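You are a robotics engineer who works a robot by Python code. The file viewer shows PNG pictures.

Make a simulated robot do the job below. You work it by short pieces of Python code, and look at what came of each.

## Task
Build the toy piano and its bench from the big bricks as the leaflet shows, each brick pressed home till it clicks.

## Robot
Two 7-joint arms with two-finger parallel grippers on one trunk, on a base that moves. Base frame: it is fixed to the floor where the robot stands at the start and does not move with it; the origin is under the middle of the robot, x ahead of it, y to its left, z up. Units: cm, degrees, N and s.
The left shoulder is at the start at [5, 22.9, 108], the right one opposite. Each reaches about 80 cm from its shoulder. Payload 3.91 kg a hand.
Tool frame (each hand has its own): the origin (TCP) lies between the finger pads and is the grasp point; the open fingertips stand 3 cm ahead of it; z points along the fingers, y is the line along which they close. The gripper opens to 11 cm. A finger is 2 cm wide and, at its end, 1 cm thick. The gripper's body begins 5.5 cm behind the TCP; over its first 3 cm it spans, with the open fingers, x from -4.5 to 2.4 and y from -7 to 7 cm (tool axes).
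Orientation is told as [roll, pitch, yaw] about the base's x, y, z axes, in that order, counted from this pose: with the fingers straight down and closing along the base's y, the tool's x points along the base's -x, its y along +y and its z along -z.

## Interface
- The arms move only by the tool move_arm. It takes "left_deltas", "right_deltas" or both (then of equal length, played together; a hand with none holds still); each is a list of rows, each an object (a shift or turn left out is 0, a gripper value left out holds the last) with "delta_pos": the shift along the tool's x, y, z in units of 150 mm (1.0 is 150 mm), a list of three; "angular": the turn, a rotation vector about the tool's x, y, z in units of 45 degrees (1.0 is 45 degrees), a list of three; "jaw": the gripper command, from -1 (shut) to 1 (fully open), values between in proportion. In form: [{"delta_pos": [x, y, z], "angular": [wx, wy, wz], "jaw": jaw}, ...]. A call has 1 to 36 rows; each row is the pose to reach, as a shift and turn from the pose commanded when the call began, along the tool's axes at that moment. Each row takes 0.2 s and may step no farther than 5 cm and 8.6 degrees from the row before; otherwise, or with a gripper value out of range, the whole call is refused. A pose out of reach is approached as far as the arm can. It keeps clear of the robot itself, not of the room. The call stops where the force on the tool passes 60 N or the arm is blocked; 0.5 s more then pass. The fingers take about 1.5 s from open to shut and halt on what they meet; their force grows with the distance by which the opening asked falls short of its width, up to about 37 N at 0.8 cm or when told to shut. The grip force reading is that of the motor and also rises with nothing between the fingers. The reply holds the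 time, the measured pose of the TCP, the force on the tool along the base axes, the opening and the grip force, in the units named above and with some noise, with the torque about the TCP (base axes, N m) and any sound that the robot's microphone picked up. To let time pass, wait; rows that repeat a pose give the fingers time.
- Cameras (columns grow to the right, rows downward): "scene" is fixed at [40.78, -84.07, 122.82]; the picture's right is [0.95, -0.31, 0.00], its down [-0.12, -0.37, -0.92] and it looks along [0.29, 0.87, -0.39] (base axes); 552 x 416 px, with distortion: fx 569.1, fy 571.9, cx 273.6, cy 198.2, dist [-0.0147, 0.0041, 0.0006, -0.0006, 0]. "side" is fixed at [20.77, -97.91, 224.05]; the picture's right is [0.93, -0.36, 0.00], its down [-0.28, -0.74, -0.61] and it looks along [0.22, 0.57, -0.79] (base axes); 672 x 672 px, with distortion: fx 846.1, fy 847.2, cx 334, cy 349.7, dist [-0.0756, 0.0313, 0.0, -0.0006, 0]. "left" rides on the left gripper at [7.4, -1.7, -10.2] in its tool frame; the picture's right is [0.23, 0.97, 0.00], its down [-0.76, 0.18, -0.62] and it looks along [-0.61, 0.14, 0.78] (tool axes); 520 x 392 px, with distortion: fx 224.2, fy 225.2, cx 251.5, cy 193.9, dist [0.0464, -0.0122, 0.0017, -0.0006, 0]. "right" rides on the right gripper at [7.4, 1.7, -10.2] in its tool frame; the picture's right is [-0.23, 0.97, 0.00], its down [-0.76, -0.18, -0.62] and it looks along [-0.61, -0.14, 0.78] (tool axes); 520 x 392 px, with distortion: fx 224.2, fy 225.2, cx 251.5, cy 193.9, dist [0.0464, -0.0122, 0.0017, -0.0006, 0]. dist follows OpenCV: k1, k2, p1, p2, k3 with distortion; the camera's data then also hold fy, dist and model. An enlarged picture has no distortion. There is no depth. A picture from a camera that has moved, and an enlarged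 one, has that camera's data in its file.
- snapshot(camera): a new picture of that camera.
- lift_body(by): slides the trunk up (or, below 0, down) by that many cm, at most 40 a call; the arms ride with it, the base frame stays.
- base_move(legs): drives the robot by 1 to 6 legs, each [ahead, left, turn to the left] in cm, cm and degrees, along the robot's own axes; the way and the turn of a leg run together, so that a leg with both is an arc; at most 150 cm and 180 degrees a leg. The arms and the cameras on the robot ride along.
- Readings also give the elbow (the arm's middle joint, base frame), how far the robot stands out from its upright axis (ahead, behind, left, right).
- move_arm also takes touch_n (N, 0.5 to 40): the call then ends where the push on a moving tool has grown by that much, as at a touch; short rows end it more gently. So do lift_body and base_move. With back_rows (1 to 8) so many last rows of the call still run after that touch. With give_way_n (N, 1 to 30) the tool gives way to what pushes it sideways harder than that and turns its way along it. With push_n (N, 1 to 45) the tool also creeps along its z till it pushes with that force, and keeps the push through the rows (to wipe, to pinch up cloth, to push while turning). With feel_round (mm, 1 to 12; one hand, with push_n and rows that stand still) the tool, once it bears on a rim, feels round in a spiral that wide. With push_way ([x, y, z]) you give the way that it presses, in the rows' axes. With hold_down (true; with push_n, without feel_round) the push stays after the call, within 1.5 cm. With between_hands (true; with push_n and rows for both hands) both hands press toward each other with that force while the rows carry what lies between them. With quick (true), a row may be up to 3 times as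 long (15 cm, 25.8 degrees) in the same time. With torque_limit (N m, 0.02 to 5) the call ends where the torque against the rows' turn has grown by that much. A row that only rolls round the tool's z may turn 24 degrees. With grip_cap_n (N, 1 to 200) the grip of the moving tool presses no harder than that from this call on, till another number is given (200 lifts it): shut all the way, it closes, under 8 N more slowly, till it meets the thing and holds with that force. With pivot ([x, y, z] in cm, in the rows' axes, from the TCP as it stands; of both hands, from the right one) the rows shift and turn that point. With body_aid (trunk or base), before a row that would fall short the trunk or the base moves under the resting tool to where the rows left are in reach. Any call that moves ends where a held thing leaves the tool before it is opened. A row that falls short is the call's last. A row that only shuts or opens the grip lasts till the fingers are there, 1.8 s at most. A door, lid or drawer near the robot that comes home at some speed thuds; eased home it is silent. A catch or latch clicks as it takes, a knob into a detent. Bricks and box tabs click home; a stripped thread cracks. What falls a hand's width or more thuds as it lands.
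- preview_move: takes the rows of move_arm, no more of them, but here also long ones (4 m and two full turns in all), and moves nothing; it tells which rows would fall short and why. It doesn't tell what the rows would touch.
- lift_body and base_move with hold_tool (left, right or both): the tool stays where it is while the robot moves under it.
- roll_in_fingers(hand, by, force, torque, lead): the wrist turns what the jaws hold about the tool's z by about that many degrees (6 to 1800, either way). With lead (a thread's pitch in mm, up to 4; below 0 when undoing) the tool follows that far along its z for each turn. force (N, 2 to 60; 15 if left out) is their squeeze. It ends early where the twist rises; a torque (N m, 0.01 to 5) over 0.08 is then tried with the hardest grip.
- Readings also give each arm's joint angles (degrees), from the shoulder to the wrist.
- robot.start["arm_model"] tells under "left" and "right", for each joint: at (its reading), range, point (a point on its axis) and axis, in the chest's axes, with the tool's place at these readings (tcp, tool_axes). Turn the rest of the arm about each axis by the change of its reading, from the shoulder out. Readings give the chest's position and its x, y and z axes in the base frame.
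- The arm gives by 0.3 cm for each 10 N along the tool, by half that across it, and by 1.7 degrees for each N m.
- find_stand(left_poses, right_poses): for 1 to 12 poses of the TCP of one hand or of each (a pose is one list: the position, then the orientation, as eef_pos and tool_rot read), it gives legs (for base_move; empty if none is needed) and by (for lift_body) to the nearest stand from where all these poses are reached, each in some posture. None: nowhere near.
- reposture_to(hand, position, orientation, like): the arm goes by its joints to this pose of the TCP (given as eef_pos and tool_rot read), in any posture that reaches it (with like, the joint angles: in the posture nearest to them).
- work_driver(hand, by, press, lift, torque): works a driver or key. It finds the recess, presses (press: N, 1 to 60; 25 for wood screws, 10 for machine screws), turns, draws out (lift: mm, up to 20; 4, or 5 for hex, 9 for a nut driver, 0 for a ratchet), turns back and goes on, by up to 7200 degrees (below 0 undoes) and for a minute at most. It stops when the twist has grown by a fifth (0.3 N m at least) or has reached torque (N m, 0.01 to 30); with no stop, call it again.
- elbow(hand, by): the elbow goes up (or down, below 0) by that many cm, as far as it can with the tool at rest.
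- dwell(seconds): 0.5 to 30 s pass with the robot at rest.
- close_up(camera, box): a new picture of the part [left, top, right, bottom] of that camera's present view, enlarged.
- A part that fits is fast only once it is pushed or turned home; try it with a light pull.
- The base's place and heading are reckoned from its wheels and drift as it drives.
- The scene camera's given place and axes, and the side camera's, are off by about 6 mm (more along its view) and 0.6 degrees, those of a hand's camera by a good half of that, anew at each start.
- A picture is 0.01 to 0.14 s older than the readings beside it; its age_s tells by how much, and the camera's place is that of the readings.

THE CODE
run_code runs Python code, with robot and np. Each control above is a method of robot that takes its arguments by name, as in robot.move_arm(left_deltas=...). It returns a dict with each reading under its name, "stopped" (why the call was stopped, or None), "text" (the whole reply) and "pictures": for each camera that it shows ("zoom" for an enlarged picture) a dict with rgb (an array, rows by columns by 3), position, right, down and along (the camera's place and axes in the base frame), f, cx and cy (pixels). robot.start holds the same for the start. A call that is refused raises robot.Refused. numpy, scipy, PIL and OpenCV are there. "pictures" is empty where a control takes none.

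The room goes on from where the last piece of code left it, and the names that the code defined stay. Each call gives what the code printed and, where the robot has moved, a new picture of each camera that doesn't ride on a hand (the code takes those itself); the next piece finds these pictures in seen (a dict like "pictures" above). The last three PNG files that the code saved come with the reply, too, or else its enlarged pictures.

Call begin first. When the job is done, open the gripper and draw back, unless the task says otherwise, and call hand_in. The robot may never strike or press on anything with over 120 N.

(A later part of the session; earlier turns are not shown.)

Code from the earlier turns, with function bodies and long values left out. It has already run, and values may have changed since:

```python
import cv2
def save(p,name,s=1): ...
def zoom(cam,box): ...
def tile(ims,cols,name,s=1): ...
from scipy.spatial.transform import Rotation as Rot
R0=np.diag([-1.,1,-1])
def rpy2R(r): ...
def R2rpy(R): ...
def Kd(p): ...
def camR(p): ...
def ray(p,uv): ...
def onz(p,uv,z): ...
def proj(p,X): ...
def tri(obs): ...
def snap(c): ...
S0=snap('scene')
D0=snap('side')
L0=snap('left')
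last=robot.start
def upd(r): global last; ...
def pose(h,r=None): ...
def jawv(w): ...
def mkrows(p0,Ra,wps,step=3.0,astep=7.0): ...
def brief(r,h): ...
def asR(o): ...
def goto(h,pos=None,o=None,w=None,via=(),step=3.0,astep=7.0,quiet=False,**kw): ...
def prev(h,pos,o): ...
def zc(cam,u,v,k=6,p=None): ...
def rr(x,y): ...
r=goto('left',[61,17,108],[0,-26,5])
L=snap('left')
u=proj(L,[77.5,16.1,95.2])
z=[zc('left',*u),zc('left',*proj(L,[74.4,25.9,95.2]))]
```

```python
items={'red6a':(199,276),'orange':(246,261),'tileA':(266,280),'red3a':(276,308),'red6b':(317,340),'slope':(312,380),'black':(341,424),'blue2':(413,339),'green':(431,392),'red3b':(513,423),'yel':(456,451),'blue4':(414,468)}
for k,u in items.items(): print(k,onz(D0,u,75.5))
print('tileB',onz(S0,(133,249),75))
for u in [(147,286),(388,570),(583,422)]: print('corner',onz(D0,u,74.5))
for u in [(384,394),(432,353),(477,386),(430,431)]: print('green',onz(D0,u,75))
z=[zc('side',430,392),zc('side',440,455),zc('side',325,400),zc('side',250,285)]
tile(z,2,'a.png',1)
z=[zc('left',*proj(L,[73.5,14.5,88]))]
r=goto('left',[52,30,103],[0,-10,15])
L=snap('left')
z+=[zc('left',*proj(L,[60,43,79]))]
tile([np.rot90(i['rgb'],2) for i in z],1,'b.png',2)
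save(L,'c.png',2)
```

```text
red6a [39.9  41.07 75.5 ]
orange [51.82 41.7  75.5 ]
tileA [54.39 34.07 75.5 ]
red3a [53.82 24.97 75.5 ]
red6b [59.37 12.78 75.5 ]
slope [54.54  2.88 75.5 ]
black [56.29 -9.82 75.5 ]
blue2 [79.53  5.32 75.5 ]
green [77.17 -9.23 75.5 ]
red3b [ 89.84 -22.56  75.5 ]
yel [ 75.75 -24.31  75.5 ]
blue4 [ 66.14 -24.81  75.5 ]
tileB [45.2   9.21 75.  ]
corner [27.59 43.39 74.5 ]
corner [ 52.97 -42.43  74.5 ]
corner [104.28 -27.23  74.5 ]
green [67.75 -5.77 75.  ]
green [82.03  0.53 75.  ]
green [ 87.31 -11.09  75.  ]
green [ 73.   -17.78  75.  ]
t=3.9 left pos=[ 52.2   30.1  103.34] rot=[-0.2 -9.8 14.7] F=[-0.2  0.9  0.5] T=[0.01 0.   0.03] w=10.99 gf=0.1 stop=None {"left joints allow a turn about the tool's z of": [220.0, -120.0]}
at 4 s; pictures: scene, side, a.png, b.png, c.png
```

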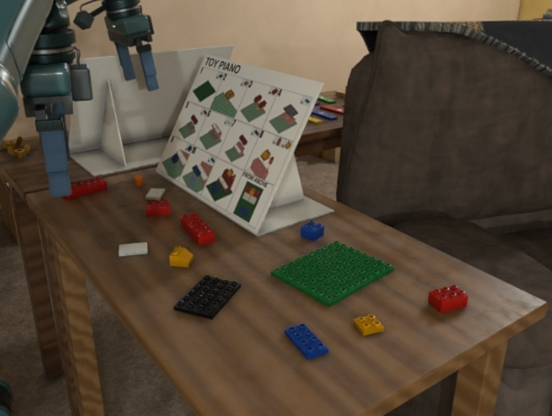

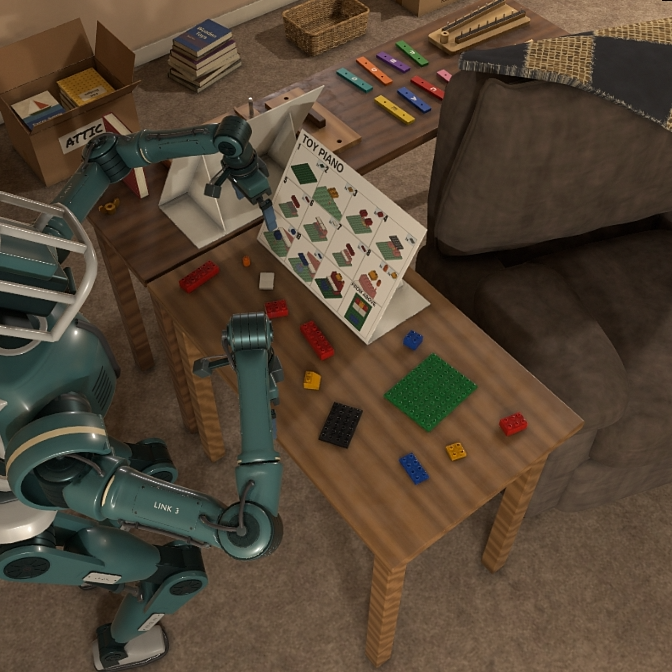

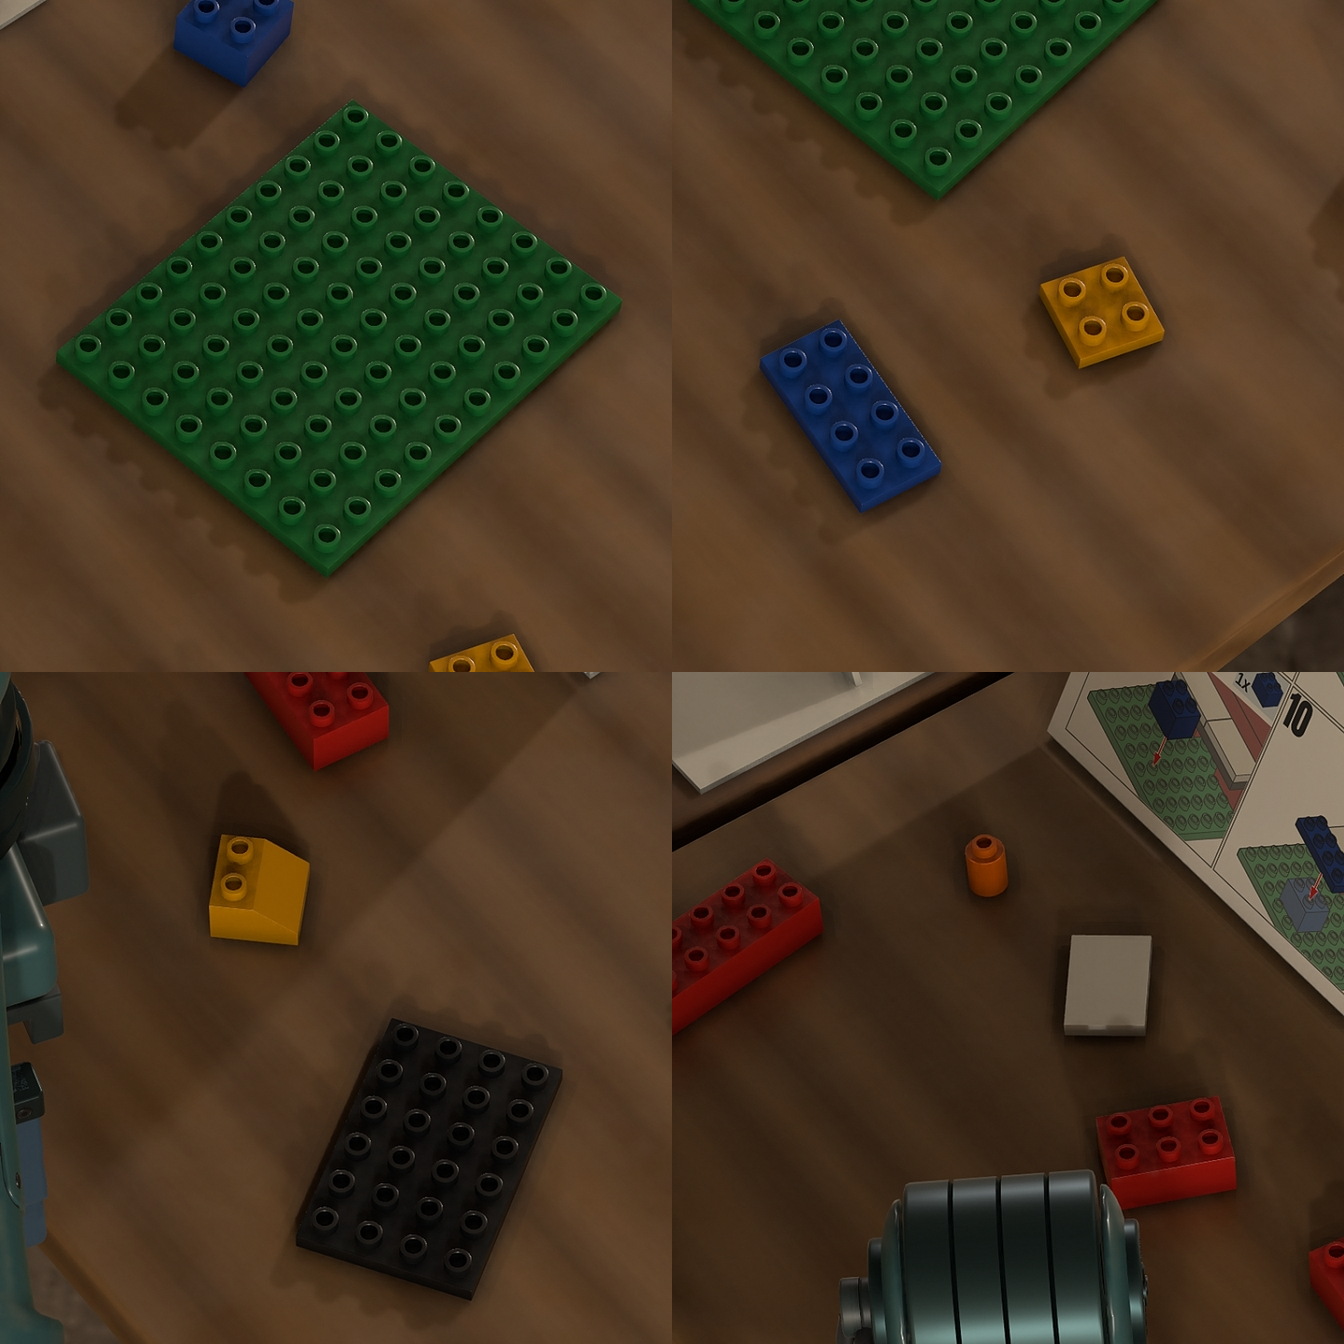

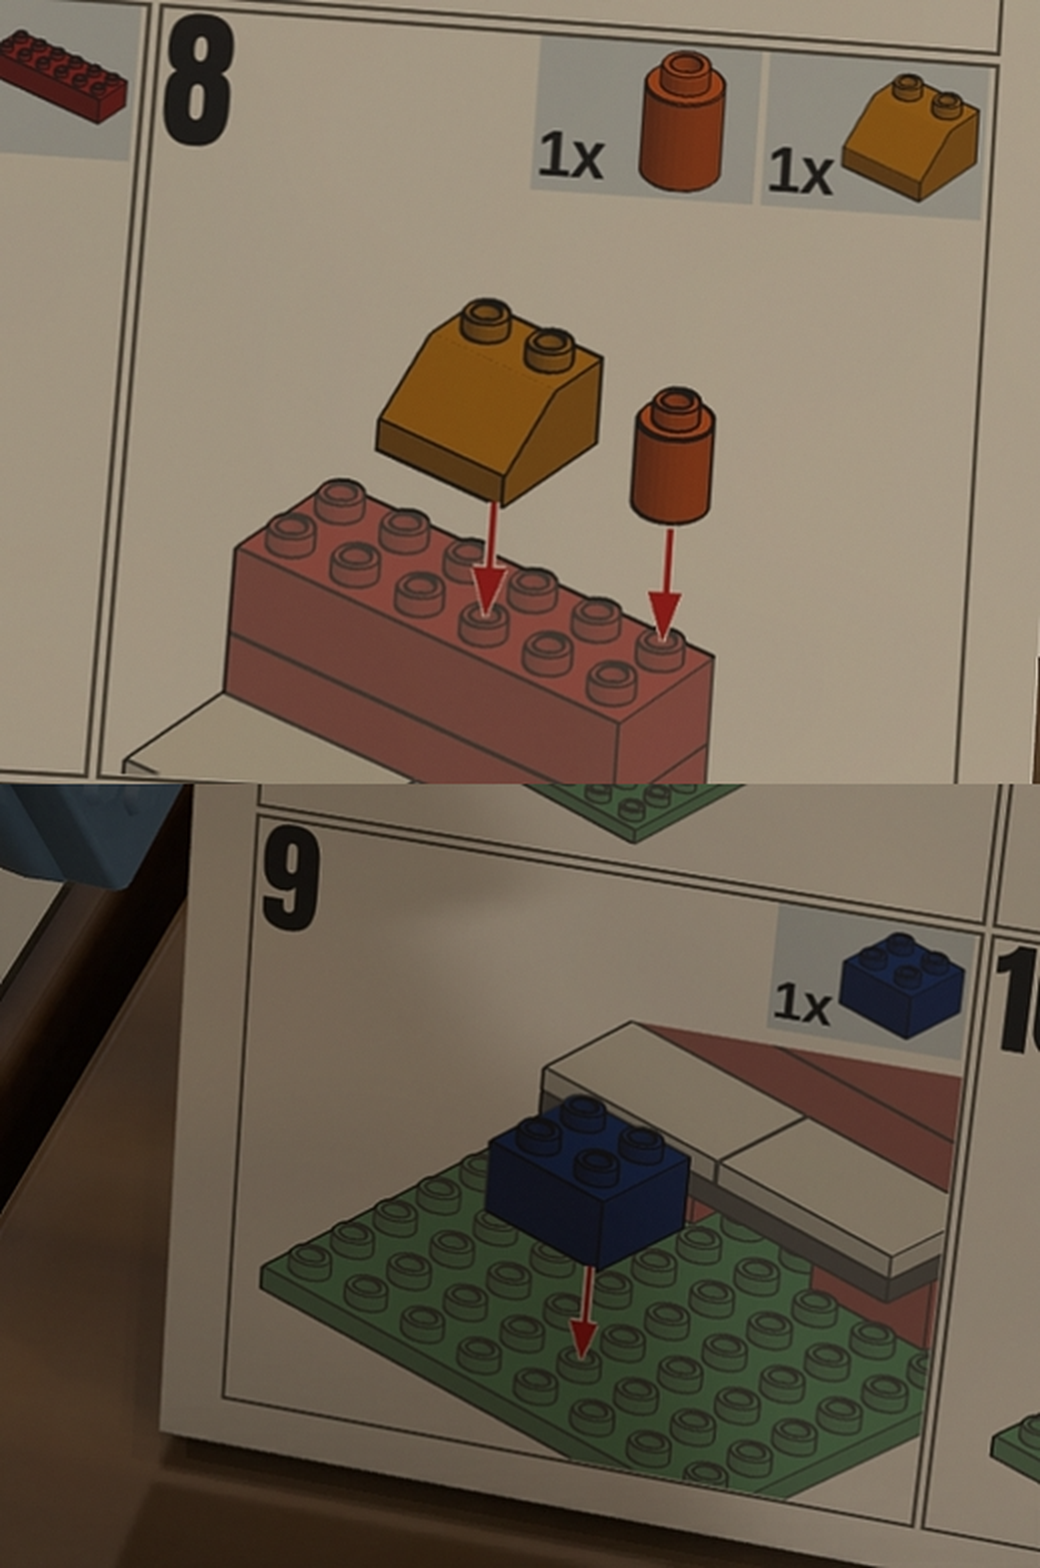

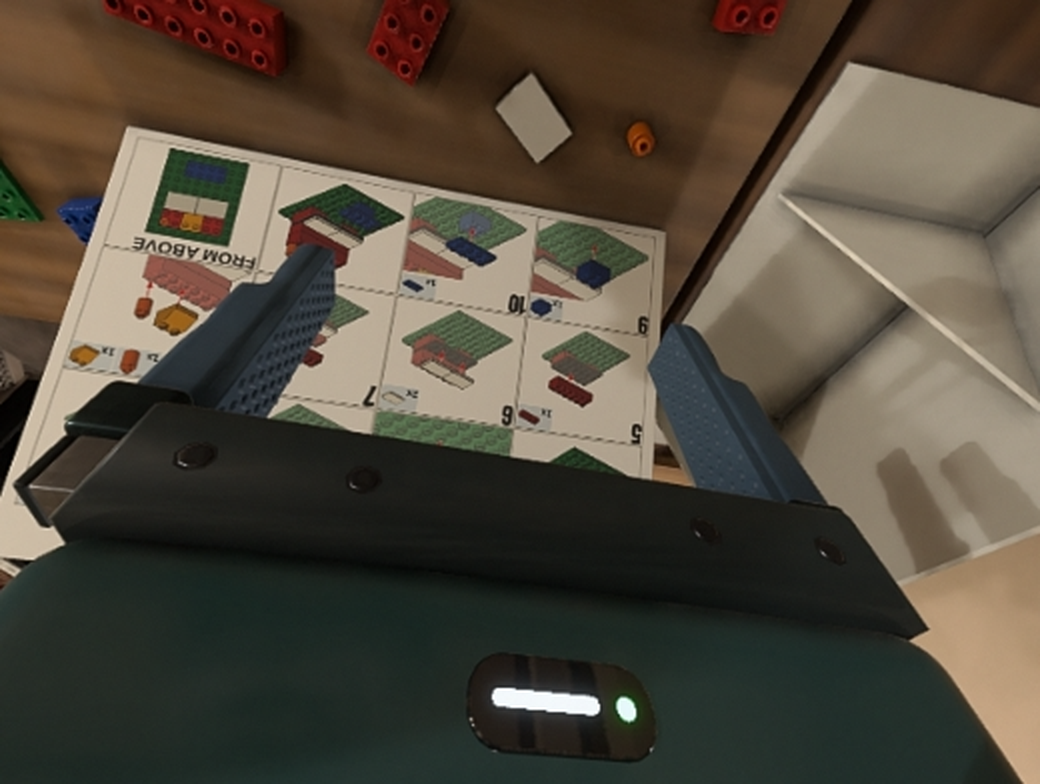

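```python
def ony(p,uv,y):
    v=ray(p,uv);o=np.array(p['position']);return o+v*(y-o[1])/v[1]
print('foot',onz(D0,(165,650),2),onz(D0,(97,660),2))
for y in (-10,-15,-20): print('knee',y,ony(D0,(206,585),y),'hip',ony(D0,(25,565),y))
print('belly',ony(D0,(118,372),0),ony(D0,(118,372),-5),ony(D0,(55,510),-5))
print('legs',onz(D0,(378,665),0),onz(D0,(213,458),0),onz(D0,(495,568),0))
print(robot.find_stand(right_poses=[[77.5,-8.5,80,0,0,24],[89.8,-22.6,79,0,0,0],[75,-24,79,0,0,0]],left_poses=[[77.5,-8.5,80,0,0,24]]))
z=zoom('side',[0,330,340,670]);save(z,'a.png',1.5)
```

```text
foot [  5.13 -15.12   2.  ] [-12.26 -11.44   2.  ]
knee -10 [ 20.28 -10.    21.25] hip [-13.44 -10.    61.06]
knee -15 [ 20.3  -15.    32.79] hip [-11.5  -15.    70.33]
knee -20 [ 20.33 -20.    44.32] hip [ -9.55 -20.    79.6 ]
belly [ 16.61   0.   100.79] [ 16.82  -5.   107.08] [-3.94 -5.   69.93]
legs [ 56.17 -38.15   0.  ] [33.44 37.55  0.  ] [ 97.25 -25.22   0.  ]
{'stopped': None, 'text': 'legs: None\nby: None', 'legs': None, 'by': None, 'pictures': {}}
at 4 s; pictures: scene, side, a.png
```

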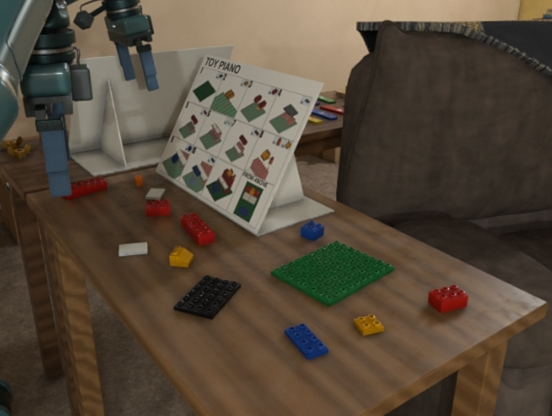

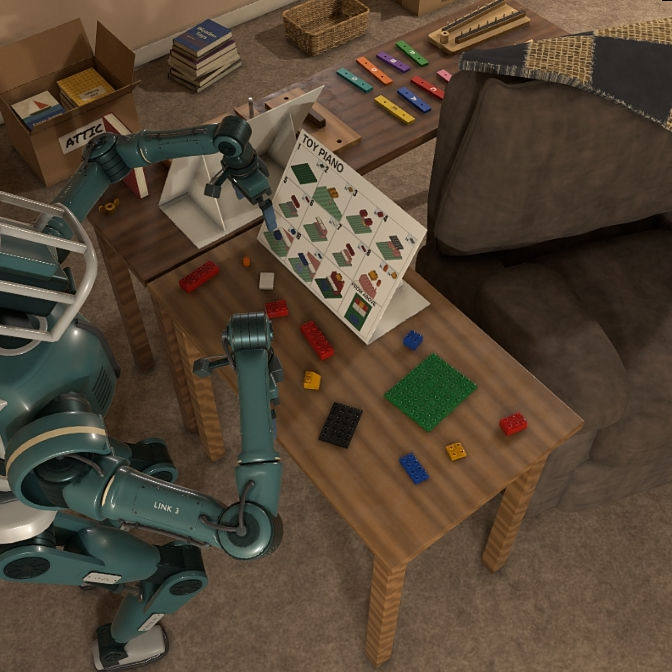

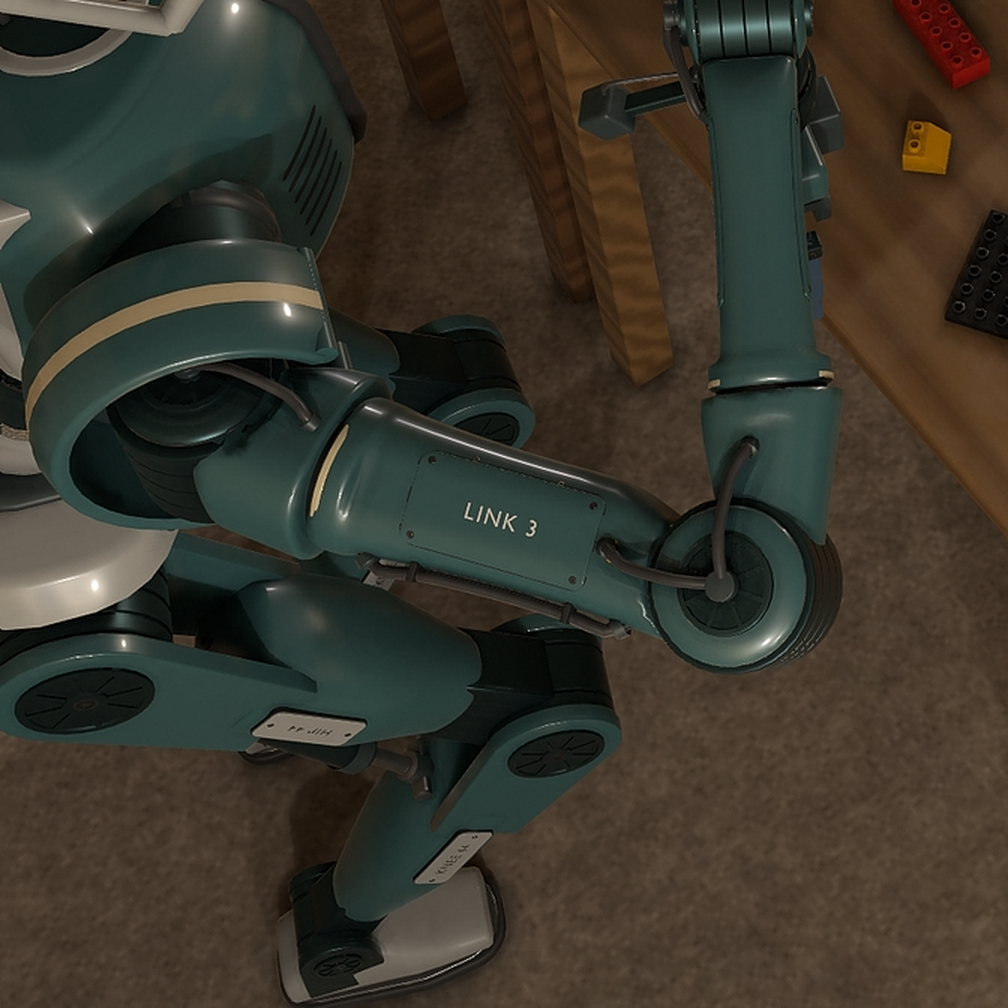

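```python
r=goto('left',[39,20,102],[0,-5,0])
r=upd(robot.base_move(legs=[[0,0,16.5],[0,-20,0],[16.5,0,0]]));print(r['text'])
```

```text
t=5.5 left pos=[ 39.13  19.99 101.86] rot=[ 0.4 -5.1  0.3] F=[ 0.4 -0.3 -0.1] T=[ 0.    0.01 -0.01] w=10.99 gf=0.1 stop=None {"left joints allow a turn about the tool's z of": [240.0, -100.0]}
time_s: 10.1
left_eef_pos: [53.71, 16.01, 101.79]
left_tool_rot: [0.2, -5.0, 16.9]
left_contact_force: [0.2, 0.2, 0.4]
left_torque: [-0.02, -0.01, 0.02]
left_gripper_width: 10.99
left_gripper_force: 0.0
left_joint angles: [98.8, 51.5, -75.8, 117.9, 100.2, -104.3, 68.2]
left_elbow: [33.17, 37.05, 112.09]
right_eef_pos: [63.2, -19.98, 102.57]
right_tool_rot: [0.0, 0.0, 16.7]
right_contact_force: [-0.5, -0.8, -0.3]
right_torque: [-0.02, -0.01, 0.04]
right_gripper_width: 11.0
right_gripper_force: 0.1
right_joint angles: [88.5, 43.2, -61.9, 115.6, -78.7, 114.7, -105.4]
right_elbow: [61.82, -46.87, 108.52]
trunk travel left (down, up): [-30.5, 19.8]
robot x, y, heading: [21.75, -14.59, 16.6]
stands out: [43.2, 29.5, 52.4, 49.8]
chest position: [21.86, -14.34, 108.53]
chest axes: [[0.9578, 0.2873, -0.0004], [-0.2873, 0.9578, 0.0], [0.0004, 0.0001, 1.0]]
at 10 s; pictures: scene, side
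```

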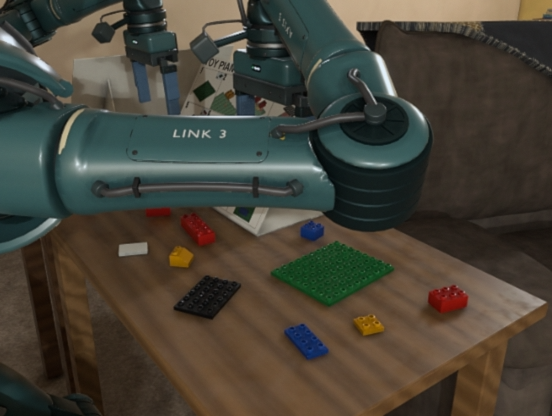

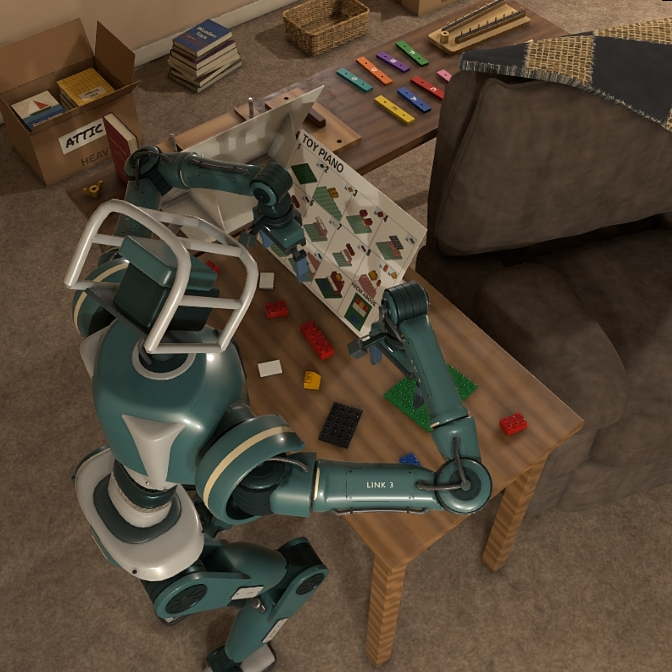

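```python
r=goto('right',[75,-9.5,88],[0,0,24]); print(r['right_joint angles'],r['chest position'])
for i in range(6):
    r=upd(robot.dwell(seconds=0.5)); brief(r,'right'); 
ps=[snap('right') for i in range(4)]
for p in ps: print(p['position'],p['along'].round(4).tolist(),p['right'].round(4).tolist())
P=ps[-1]; save(P,'a.png',2)
u=proj(P,[77.5,-8.5,75.5]); Z=zc('right',*u,k=3); save(Z,'b.png',2); print({k:v for k,v in Z.items() if k!='rgb'})
```

```text
t=12.1 right pos=[74.92 -9.43 88.14] rot=[ 0.2 -0.1 23.9] F=[ 0.2  0.4 -0.4] T=[0.03 0.02 0.04] w=11.0 gf=0.1 stop=None {"right joints allow a turn about the tool's z of": [300.0, -40.0]}
[83.8, 25.3, -83.5, 81.7, -96.0, 92.9, -131.2] [21.8, -14.31, 108.87]
t=12.6 right pos=[74.9  -9.44 88.15] rot=[ 0.1 -0.1 23.9] F=[0.4 0.5 0.9] T=[ 0.   -0.01 -0.04] w=11.0 gf=0.2 stop=None {'left_mean force': [-0.04, 0.25, -0.33], 'right_mean force': [-0.11, 0.11, 0.15]}
t=13.1 right pos=[74.91 -9.44 88.17] rot=[ 0.1 -0.1 23.9] F=[ 0.2  0.3 -0.3] T=[ 0.    0.   -0.02] w=11.0 gf=0.1 stop=None {'left_mean force': [-0.08, 0.25, 0.28], 'right_mean force': [0.01, -0.1, 0.45]}
t=13.6 right pos=[74.91 -9.45 88.17] rot=[ 0.1 -0.1 23.9] F=[ 0.3  0.7 -0.3] T=[0.01 0.   0.01] w=11.0 gf=0.2 stop=None {'left_mean force': [-0.14, -0.14, -0.1], 'right_mean force': [0.16, -0.05, -0.06]}
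t=14.1 right pos=[74.91 -9.45 88.17] rot=[ 0.1 -0.1 23.9] F=[ 1.2 -0.6  0. ] T=[-0.01 -0.06 -0.04] w=11.0 gf=0.0 stop=None {'left_mean force': [-0.1, 0.31, -0.38], 'right_mean force': [-0.06, 0.11, 0.45]}
t=14.6 right pos=[74.91 -9.44 88.17] rot=[ 0.1 -0.1 23.9] F=[-0.5  0.6 -0.5] T=[0.02 0.05 0.  ] w=11.0 gf=0.1 stop=None {'left_mean force': [0.28, -0.13, 0.14], 'right_mean force': [0.37, -0.05, -0.1]}
t=15.1 right pos=[74.91 -9.44 88.17] rot=[ 0.1 -0.1 23.9] F=[ 0.3 -0.1 -0.4] T=[ 0.02 -0.01  0.02] w=11.0 gf=0.1 stop=None {'left_mean force': [-0.09, -0.05, 0.2], 'right_mean force': [0.12, -0.33, 0.33]}
[ 67.38 -10.95  98.41] [0.6138, 0.1195, -0.7803] [-0.1871, 0.9823, 0.0032]
[ 67.38 -10.95  98.41] [0.6138, 0.1195, -0.7803] [-0.1871, 0.9823, 0.0032]
[ 67.38 -10.95  98.41] [0.6138, 0.1195, -0.7803] [-0.1871, 0.9823, 0.0032]
[ 67.38 -10.95  98.41] [0.6138, 0.1195, -0.7803] [-0.1871, 0.9823, 0.0032]
{'position': array([ 67.38, -10.95,  98.41]), 'right': array([-0.19,  0.98,  0.  ]), 'down': array([0.77, 0.14, 0.63]), 'along': array([ 0.61,  0.12, -0.78]), 'f': 678.3, 'cx': 247.9, 'cy': 366.9, 'age_s': 0.04}
at 15 s; pictures: scene, side, a.png, b.png
```

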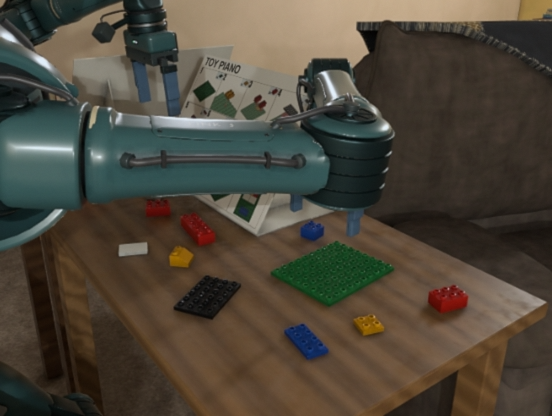

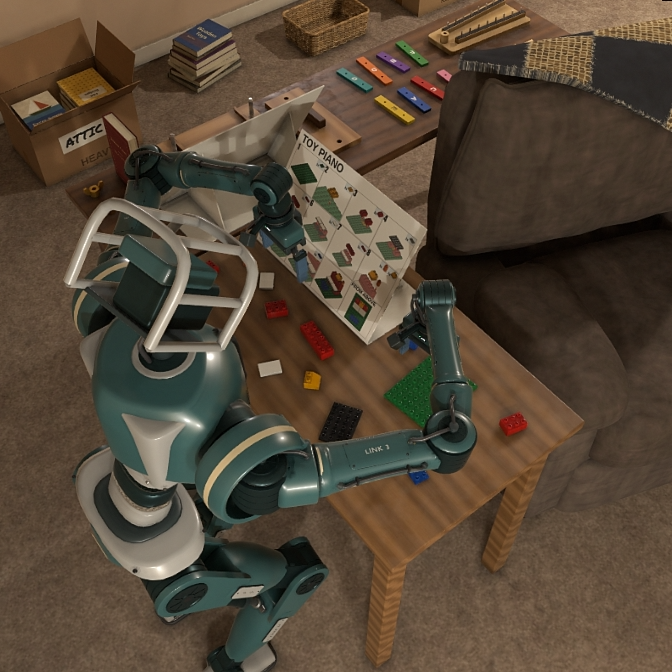

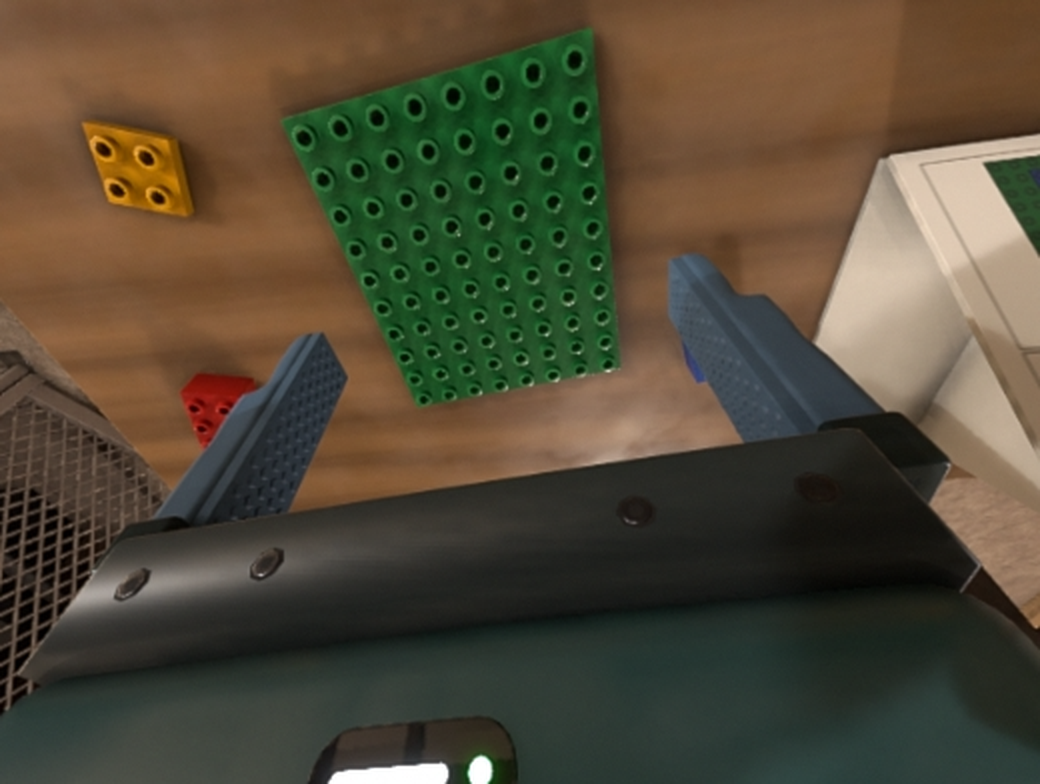

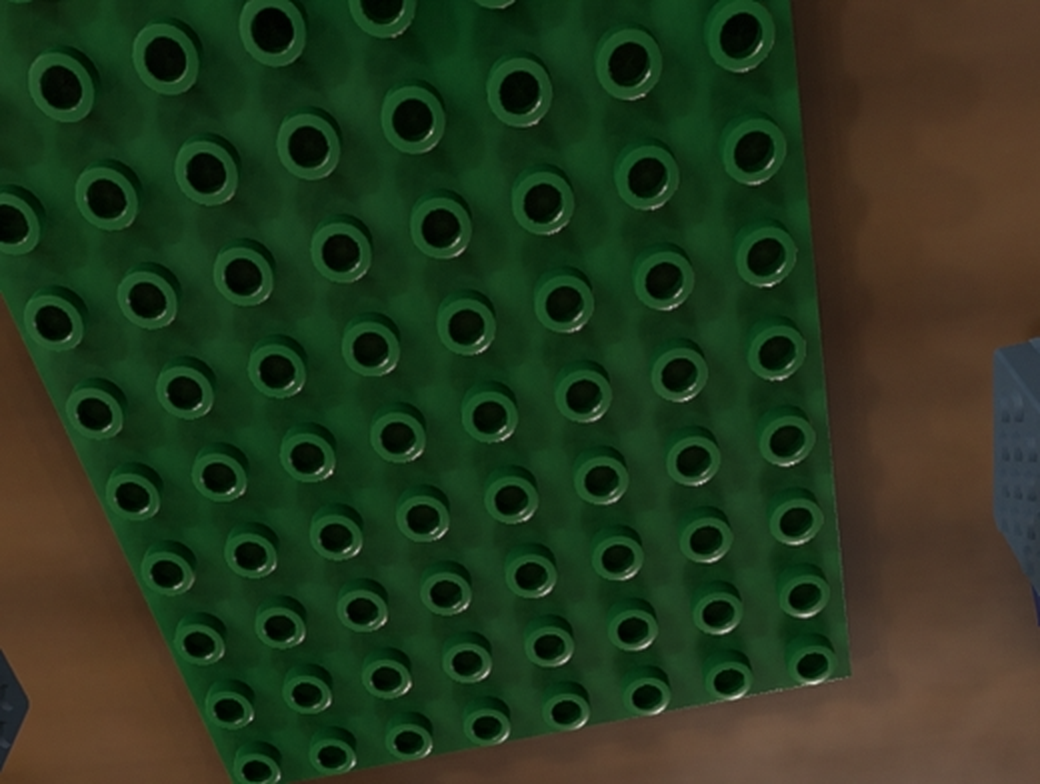

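```python
from scipy.optimize import least_squares
from scipy import ndimage as ndi
def Rz(a): return Rot.from_euler('z',a,degrees=True).as_matrix()
def fproj(p,X):
    X=np.asarray(X,float); c=(X-p['position'])@camR(p).T
    x=c[...,0]/c[...,2];y=c[...,1]/c[...,2]
    if 'dist' in p:
        k1,k2,p1,p2,k3=p['dist'];r2=x*x+y*y;g=1+k1*r2+k2*r2*r2+k3*r2**3
        x,y=x*g+2*p1*x*y+p2*(r2+2*x*x),y*g+p1*(r2+2*y*y)+2*p2*x*y
    return np.stack([x*p['f']+p['cx'],y*p.get('fy',p['f'])+p['cy']],-1)
def ortho(p,c,yaw,hw,hh,s=40,R=None):
    # image up = +x of frame, image right = -y of frame
    R=Rz(yaw) if R is None else R
    a=(np.arange(int(2*hw*s))-hw*s)/s; b=(np.arange(int(2*hh*s))-hh*s)/s
    A,B=np.meshgrid(a,b)
    X=np.array(c)+(-B)[...,None]*R[:,0]+(-A)[...,None]*R[:,1]
    u=fproj(p,X).astype(np.float32)
    return cv2.remap(np.ascontiguousarray(p['rgb']).astype(np.uint8),u[...,0],u[...,1],cv2.INTER_CUBIC)
# initial PnP from 4 corner studs in P
uv=np.array([[574,60],[303,137],[424,398],[607,363]])/2-0.25
obj=np.array([[-7.2,5.6,0],[-7.2,-5.6,0],[7.2,-5.6,0],[7.2,5.6,0]])
f=lambda q:(fproj(P,obj@Rz(q[3]).T+q[:3])-uv).ravel()
s=least_squares(f,[77,-8,75.5,24]);print(s.x,s.fun)
G=s.x.copy()
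save({'rgb':ortho(Z,G[:3],G[3],7.5,9,60)},'a.png')
Z6=zc('right',*proj(P,G[:3]-[3,1,0]),k=6)
save({'rgb':ortho(Z6,G[:3]+Rz(G[3])@[-3.2,0,0],G[3],3,3,150)},'b.png')
```

```text
[ 76.84 -10.22  77.23  24.16] [-0.12 -0.23  0.28  0.09 -0.2   0.07 -0.04  0.16]
at 15 s; pictures: a.png, b.png
```

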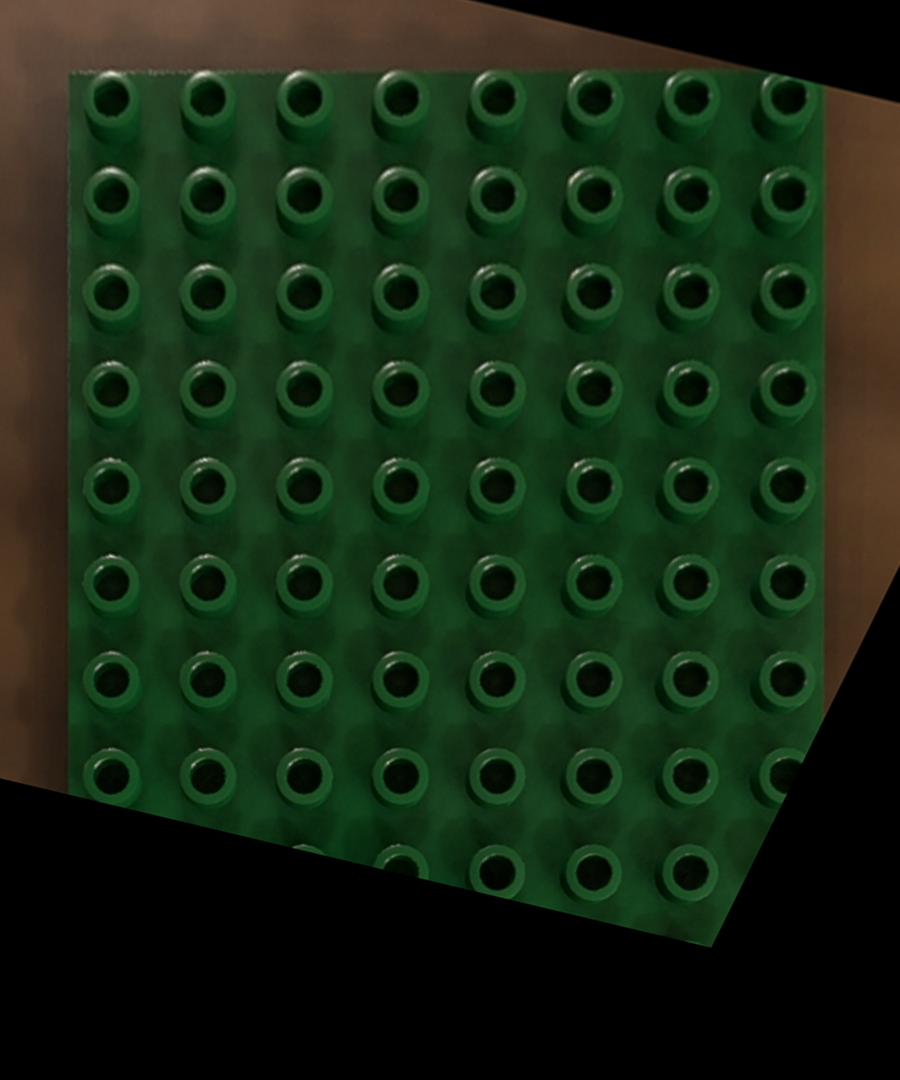

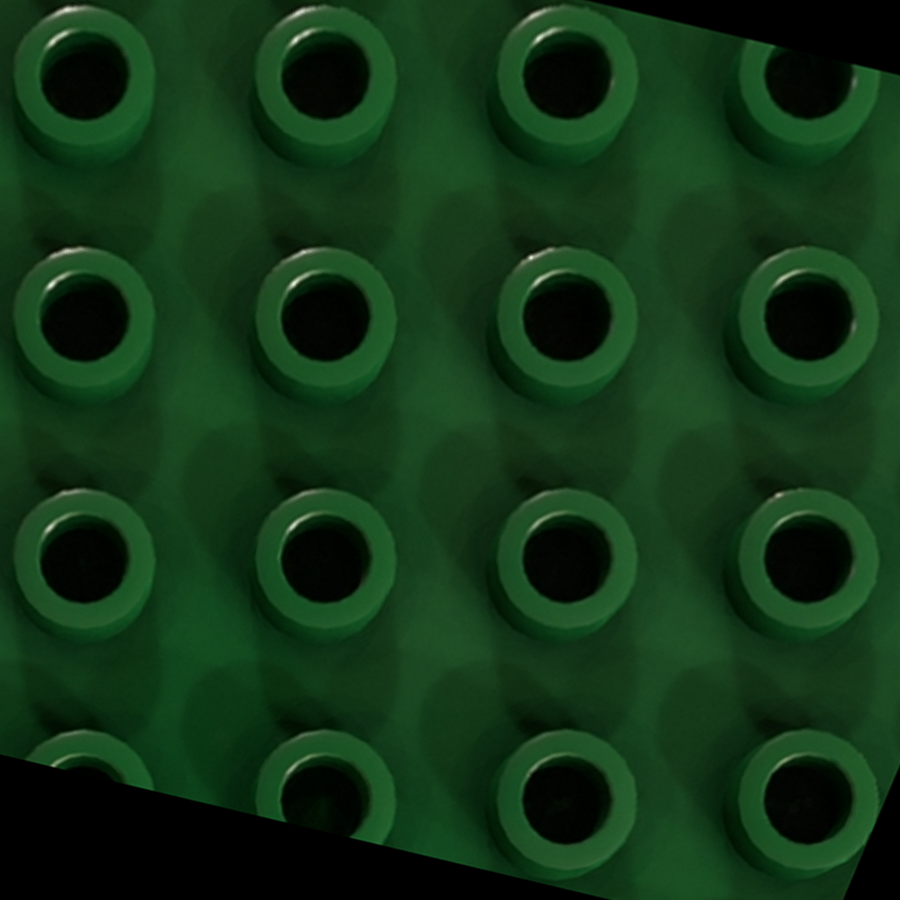

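```python
def grid(nx,ny,z=0): return np.array([[(i-(nx-1)/2)*1.6,(j-(ny-1)/2)*1.6,z] for i in range(nx) for j in range(ny)])
_s=60;_k=np.arange(-36,37)/_s;_A,_B=np.meshgrid(_k,_k);_r=np.hypot(_A,_B)+1e-9
def _ring(r0): 
    w=np.exp(-((_r-r0)/0.014)**2/2);w/=w.sum();return (w*_A/_r).astype(np.float32),(w*_B/_r).astype(np.float32)
_K1=_ring(0.30);_K2=_ring(0.47)
def findstud(p,X,R,rng=0.3):
    hw=0.62+rng; n=int(hw*_s); k=np.arange(-n,n+1)/_s; A,B=np.meshgrid(k,k)
    Y=np.array(X)+A[...,None]*R[:,0]+B[...,None]*R[:,1]
    u=fproj(p,Y).astype(np.float32);H,W=p['rgb'].shape[:2]
    u0=u[n-28:n+29,n-28:n+29]
    if u0.min()<0 or u0[...,0].max()>W-1 or u0[...,1].max()>H-1: return None
    if 'g' not in p: p['g']=np.log(np.asarray(p['rgb']).astype(np.float32).max(2)+25)
    g=cv2.remap(p['g'],u[...,0],u[...,1],cv2.INTER_CUBIC,borderMode=cv2.BORDER_REPLICATE)
    g=cv2.GaussianBlur(g,(0,0),1.0)
    gx=cv2.Sobel(g,cv2.CV_32F,1,0)/8;gy=cv2.Sobel(g,cv2.CV_32F,0,1)/8
    m=np.hypot(gx,gy);w=1/(m+0.05);gx*=w;gy*=w
    mt=lambda a,b:cv2.matchTemplate(a,b,cv2.TM_CCORR)
    sc=mt(gx,_K1[0])+mt(gy,_K1[1])-0.7*(mt(gx,_K2[0])+mt(gy,_K2[1]))
    i,j=np.unravel_index(sc.argmax(),sc.shape)
    if i in(0,sc.shape[0]-1) or j in (0,sc.shape[1]-1): return None
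    dj=0.5*(sc[i,j-1]-sc[i,j+1])/(sc[i,j-1]-2*sc[i,j]+sc[i,j+1]);di=0.5*(sc[i-1,j]-sc[i+1,j])/(sc[i-1,j]-2*sc[i,j]+sc[i+1,j])
    c=(sc.shape[0]-1)/2; a=(j+dj-c)/_s;b=(i+di-c)/_s
    return fproj(p,np.array(X)+a*R[:,0]+b*R[:,1]),float(sc[i,j]),(a,b)
def detect(p,pts,t,R,rng=0.3,th=0.3):
    out=[]
    for x in pts:
        o=findstud(p,R@x+t,R,rng)
        if o is not None and o[1]>th: out.append((x,o[0],o[1],o[2]))
    return out
GP=grid(10,8)
for p in (P,Z,Z6):
    d=detect(p,GP,G[:3],Rz(G[3]),th=0);o=np.array([x[3] for x in d]);print(len(d),np.percentile([x[2] for x in d],[0,10,50,100]),o.mean(0).round(3).tolist(),o.std(0).round(3).tolist())
def shots(h,X,k=2.5):
    p=snap(h); return [p,zc(h,*fproj(p,X),k=k)]
views=[]
c=G[:3]
for dx,dy,z,o in [(-1,0,88,[0,0,24]),(-2,0,83,[0,0,24]),(0,0,85,[0,0,55]),(0,0,85,[0,0,-10]),(0,0,85,[0,0,-60]),(-1,0,86,[0,0,-110])]:
    r=goto('right',[c[0]+dx,c[1]+dy,z],o); r=upd(robot.dwell(seconds=0.5))
    views.append((r,shots('right',c)))
tile([v[1][0] for v in views],3,'a.png')
```

```text
80 [0.63 0.71 0.84 0.98] [0.063, -0.01] [0.03, 0.019]
63 [1.06 1.1  1.15 1.21] [0.114, 0.013] [0.035, 0.023]
11 [1.19 1.19 1.23 1.25] [0.082, 0.023] [0.009, 0.009]
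t=15.7 right pos=[ 76.01 -10.2   87.95] rot=[-0.2  0.1 23.8] F=[ 1.  -0.1  0.4] T=[0.03 0.02 0.01] w=11.0 gf=0.1 stop=None {"right joints allow a turn about the tool's z of": [310.0, -30.0]}
t=17.2 right pos=[ 74.61 -10.43  83.06] rot=[ 0.1 -0.2 24.2] F=[ 0.6 -0.2 -0.6] T=[-0.04 -0.01 -0.04] w=11.0 gf=0.0 stop=None {"right joints allow a turn about the tool's z of": [310.0, -40.0]}
t=19.4 right pos=[76.93 -9.97 84.94] rot=[ 0.1  0.3 55.4] F=[ 0.  -0.2 -0.6] T=[0. 0. 0.] w=11.0 gf=0.0 stop=None {"right joints allow a turn about the tool's z of": [340.0, 0.0]}
t=22.5 right pos=[ 76.81 -10.47  84.96] rot=[  0.1  -0.1 -10.4] F=[-0.1  0.8  0.7] T=[0.   0.02 0.04] w=11.0 gf=0.0 stop=None {"right joints allow a turn about the tool's z of": [280.0, -70.0]}
t=24.9 right pos=[ 76.85 -10.05  85.05] rot=[  0.   -0.2 -59.9] F=[ 0.6 -0.5  0.2] T=[-0.04  0.03  0.01] w=11.0 gf=0.0 stop=None {"right joints allow a turn about the tool's z of": [230.0, -120.0]}
t=27.4 right pos=[ 75.86 -10.3   85.76] rot=[  -0.3    0.4 -110.2] F=[-0.1 -0.4  0.2] T=[0.02 0.   0.03] w=11.0 gf=0.0 stop=None {"right joints allow a turn about the tool's z of": [170.0, -170.0]}
at 28 s; pictures: scene, side, a.png
```

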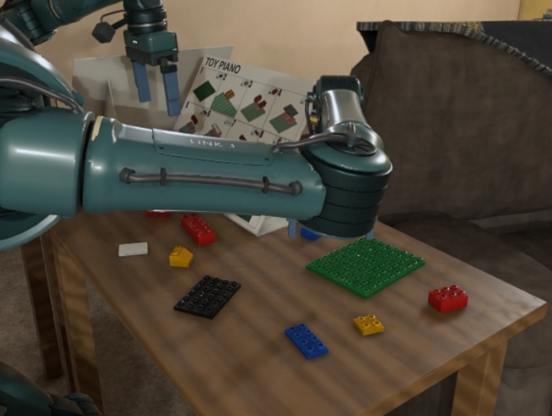

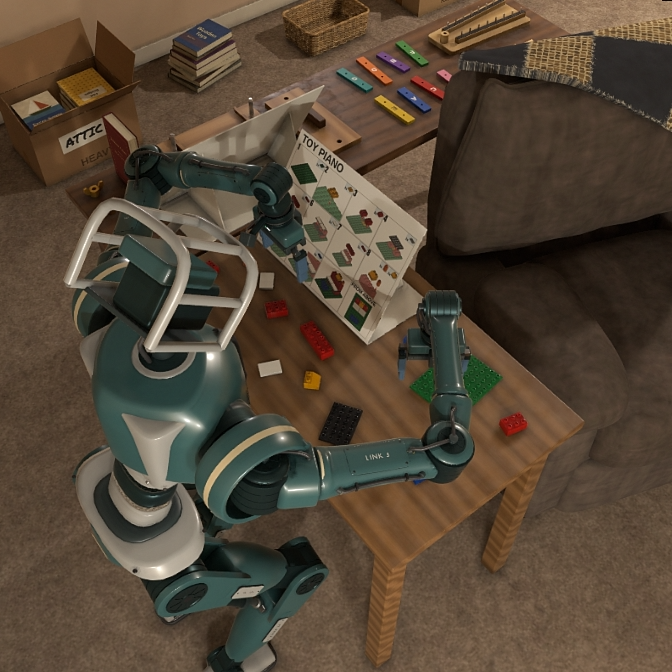

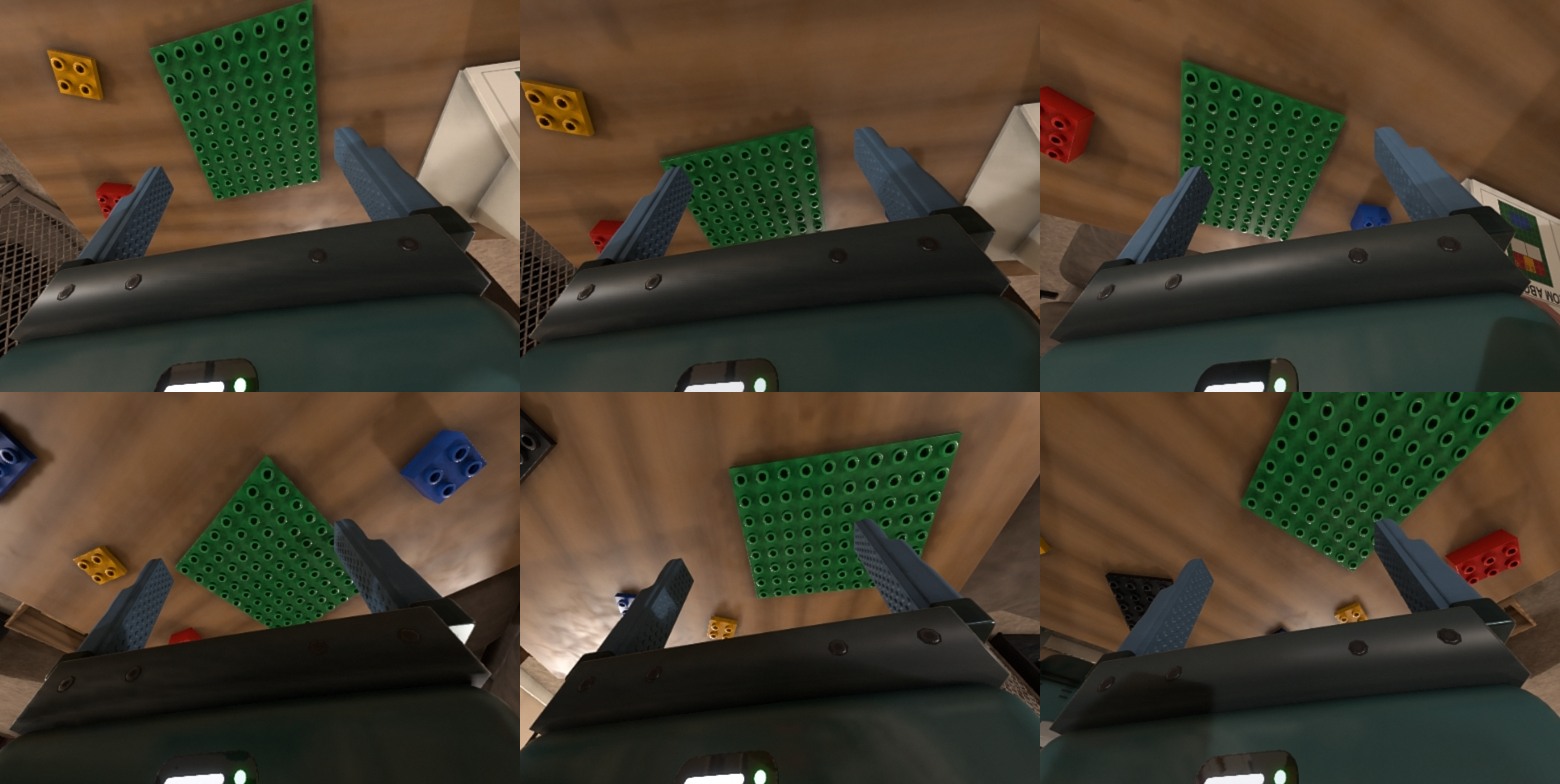

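```python
def green_init(p,z=76.8):
    im=np.asarray(p['rgb']).astype(int); m=((im[...,1]>im[...,0]*1.6)&(im[...,1]>im[...,2]*1.4)&(im[...,1]>30)).astype(np.uint8)
    return m
Dn=seen['side'];Sn=seen['scene']
for u in [(409,389),(457,349),(503,378),(456,425)]: print(onz(Dn,u,76.5))
for u in [(305,266),(426,255),(366,296)]: print('s',onz(Sn,u,76.5))
for u in [(271,271),(394,266),(330,304)]: print('s0',onz(S0,u,76.5))
tile([ortho(v[1][0],[79,-9,77.2],24,12,14,20) for v in views],3,'a.png')
```

```text
[72.76 -7.43 76.5 ]
[87.06 -1.44 76.5 ]
[ 92.86 -12.11  76.5 ]
[ 78.12 -19.21  76.5 ]
s [71.16 -8.51 76.5 ]
s [ 91.98 -11.5   76.5 ]
s [ 76.56 -19.7   76.5 ]
s0 [65.39 -8.29 76.5 ]
s0 [ 84.97 -13.09  76.5 ]
s0 [ 70.62 -19.96  76.5 ]
at 28 s; pictures: a.png
```

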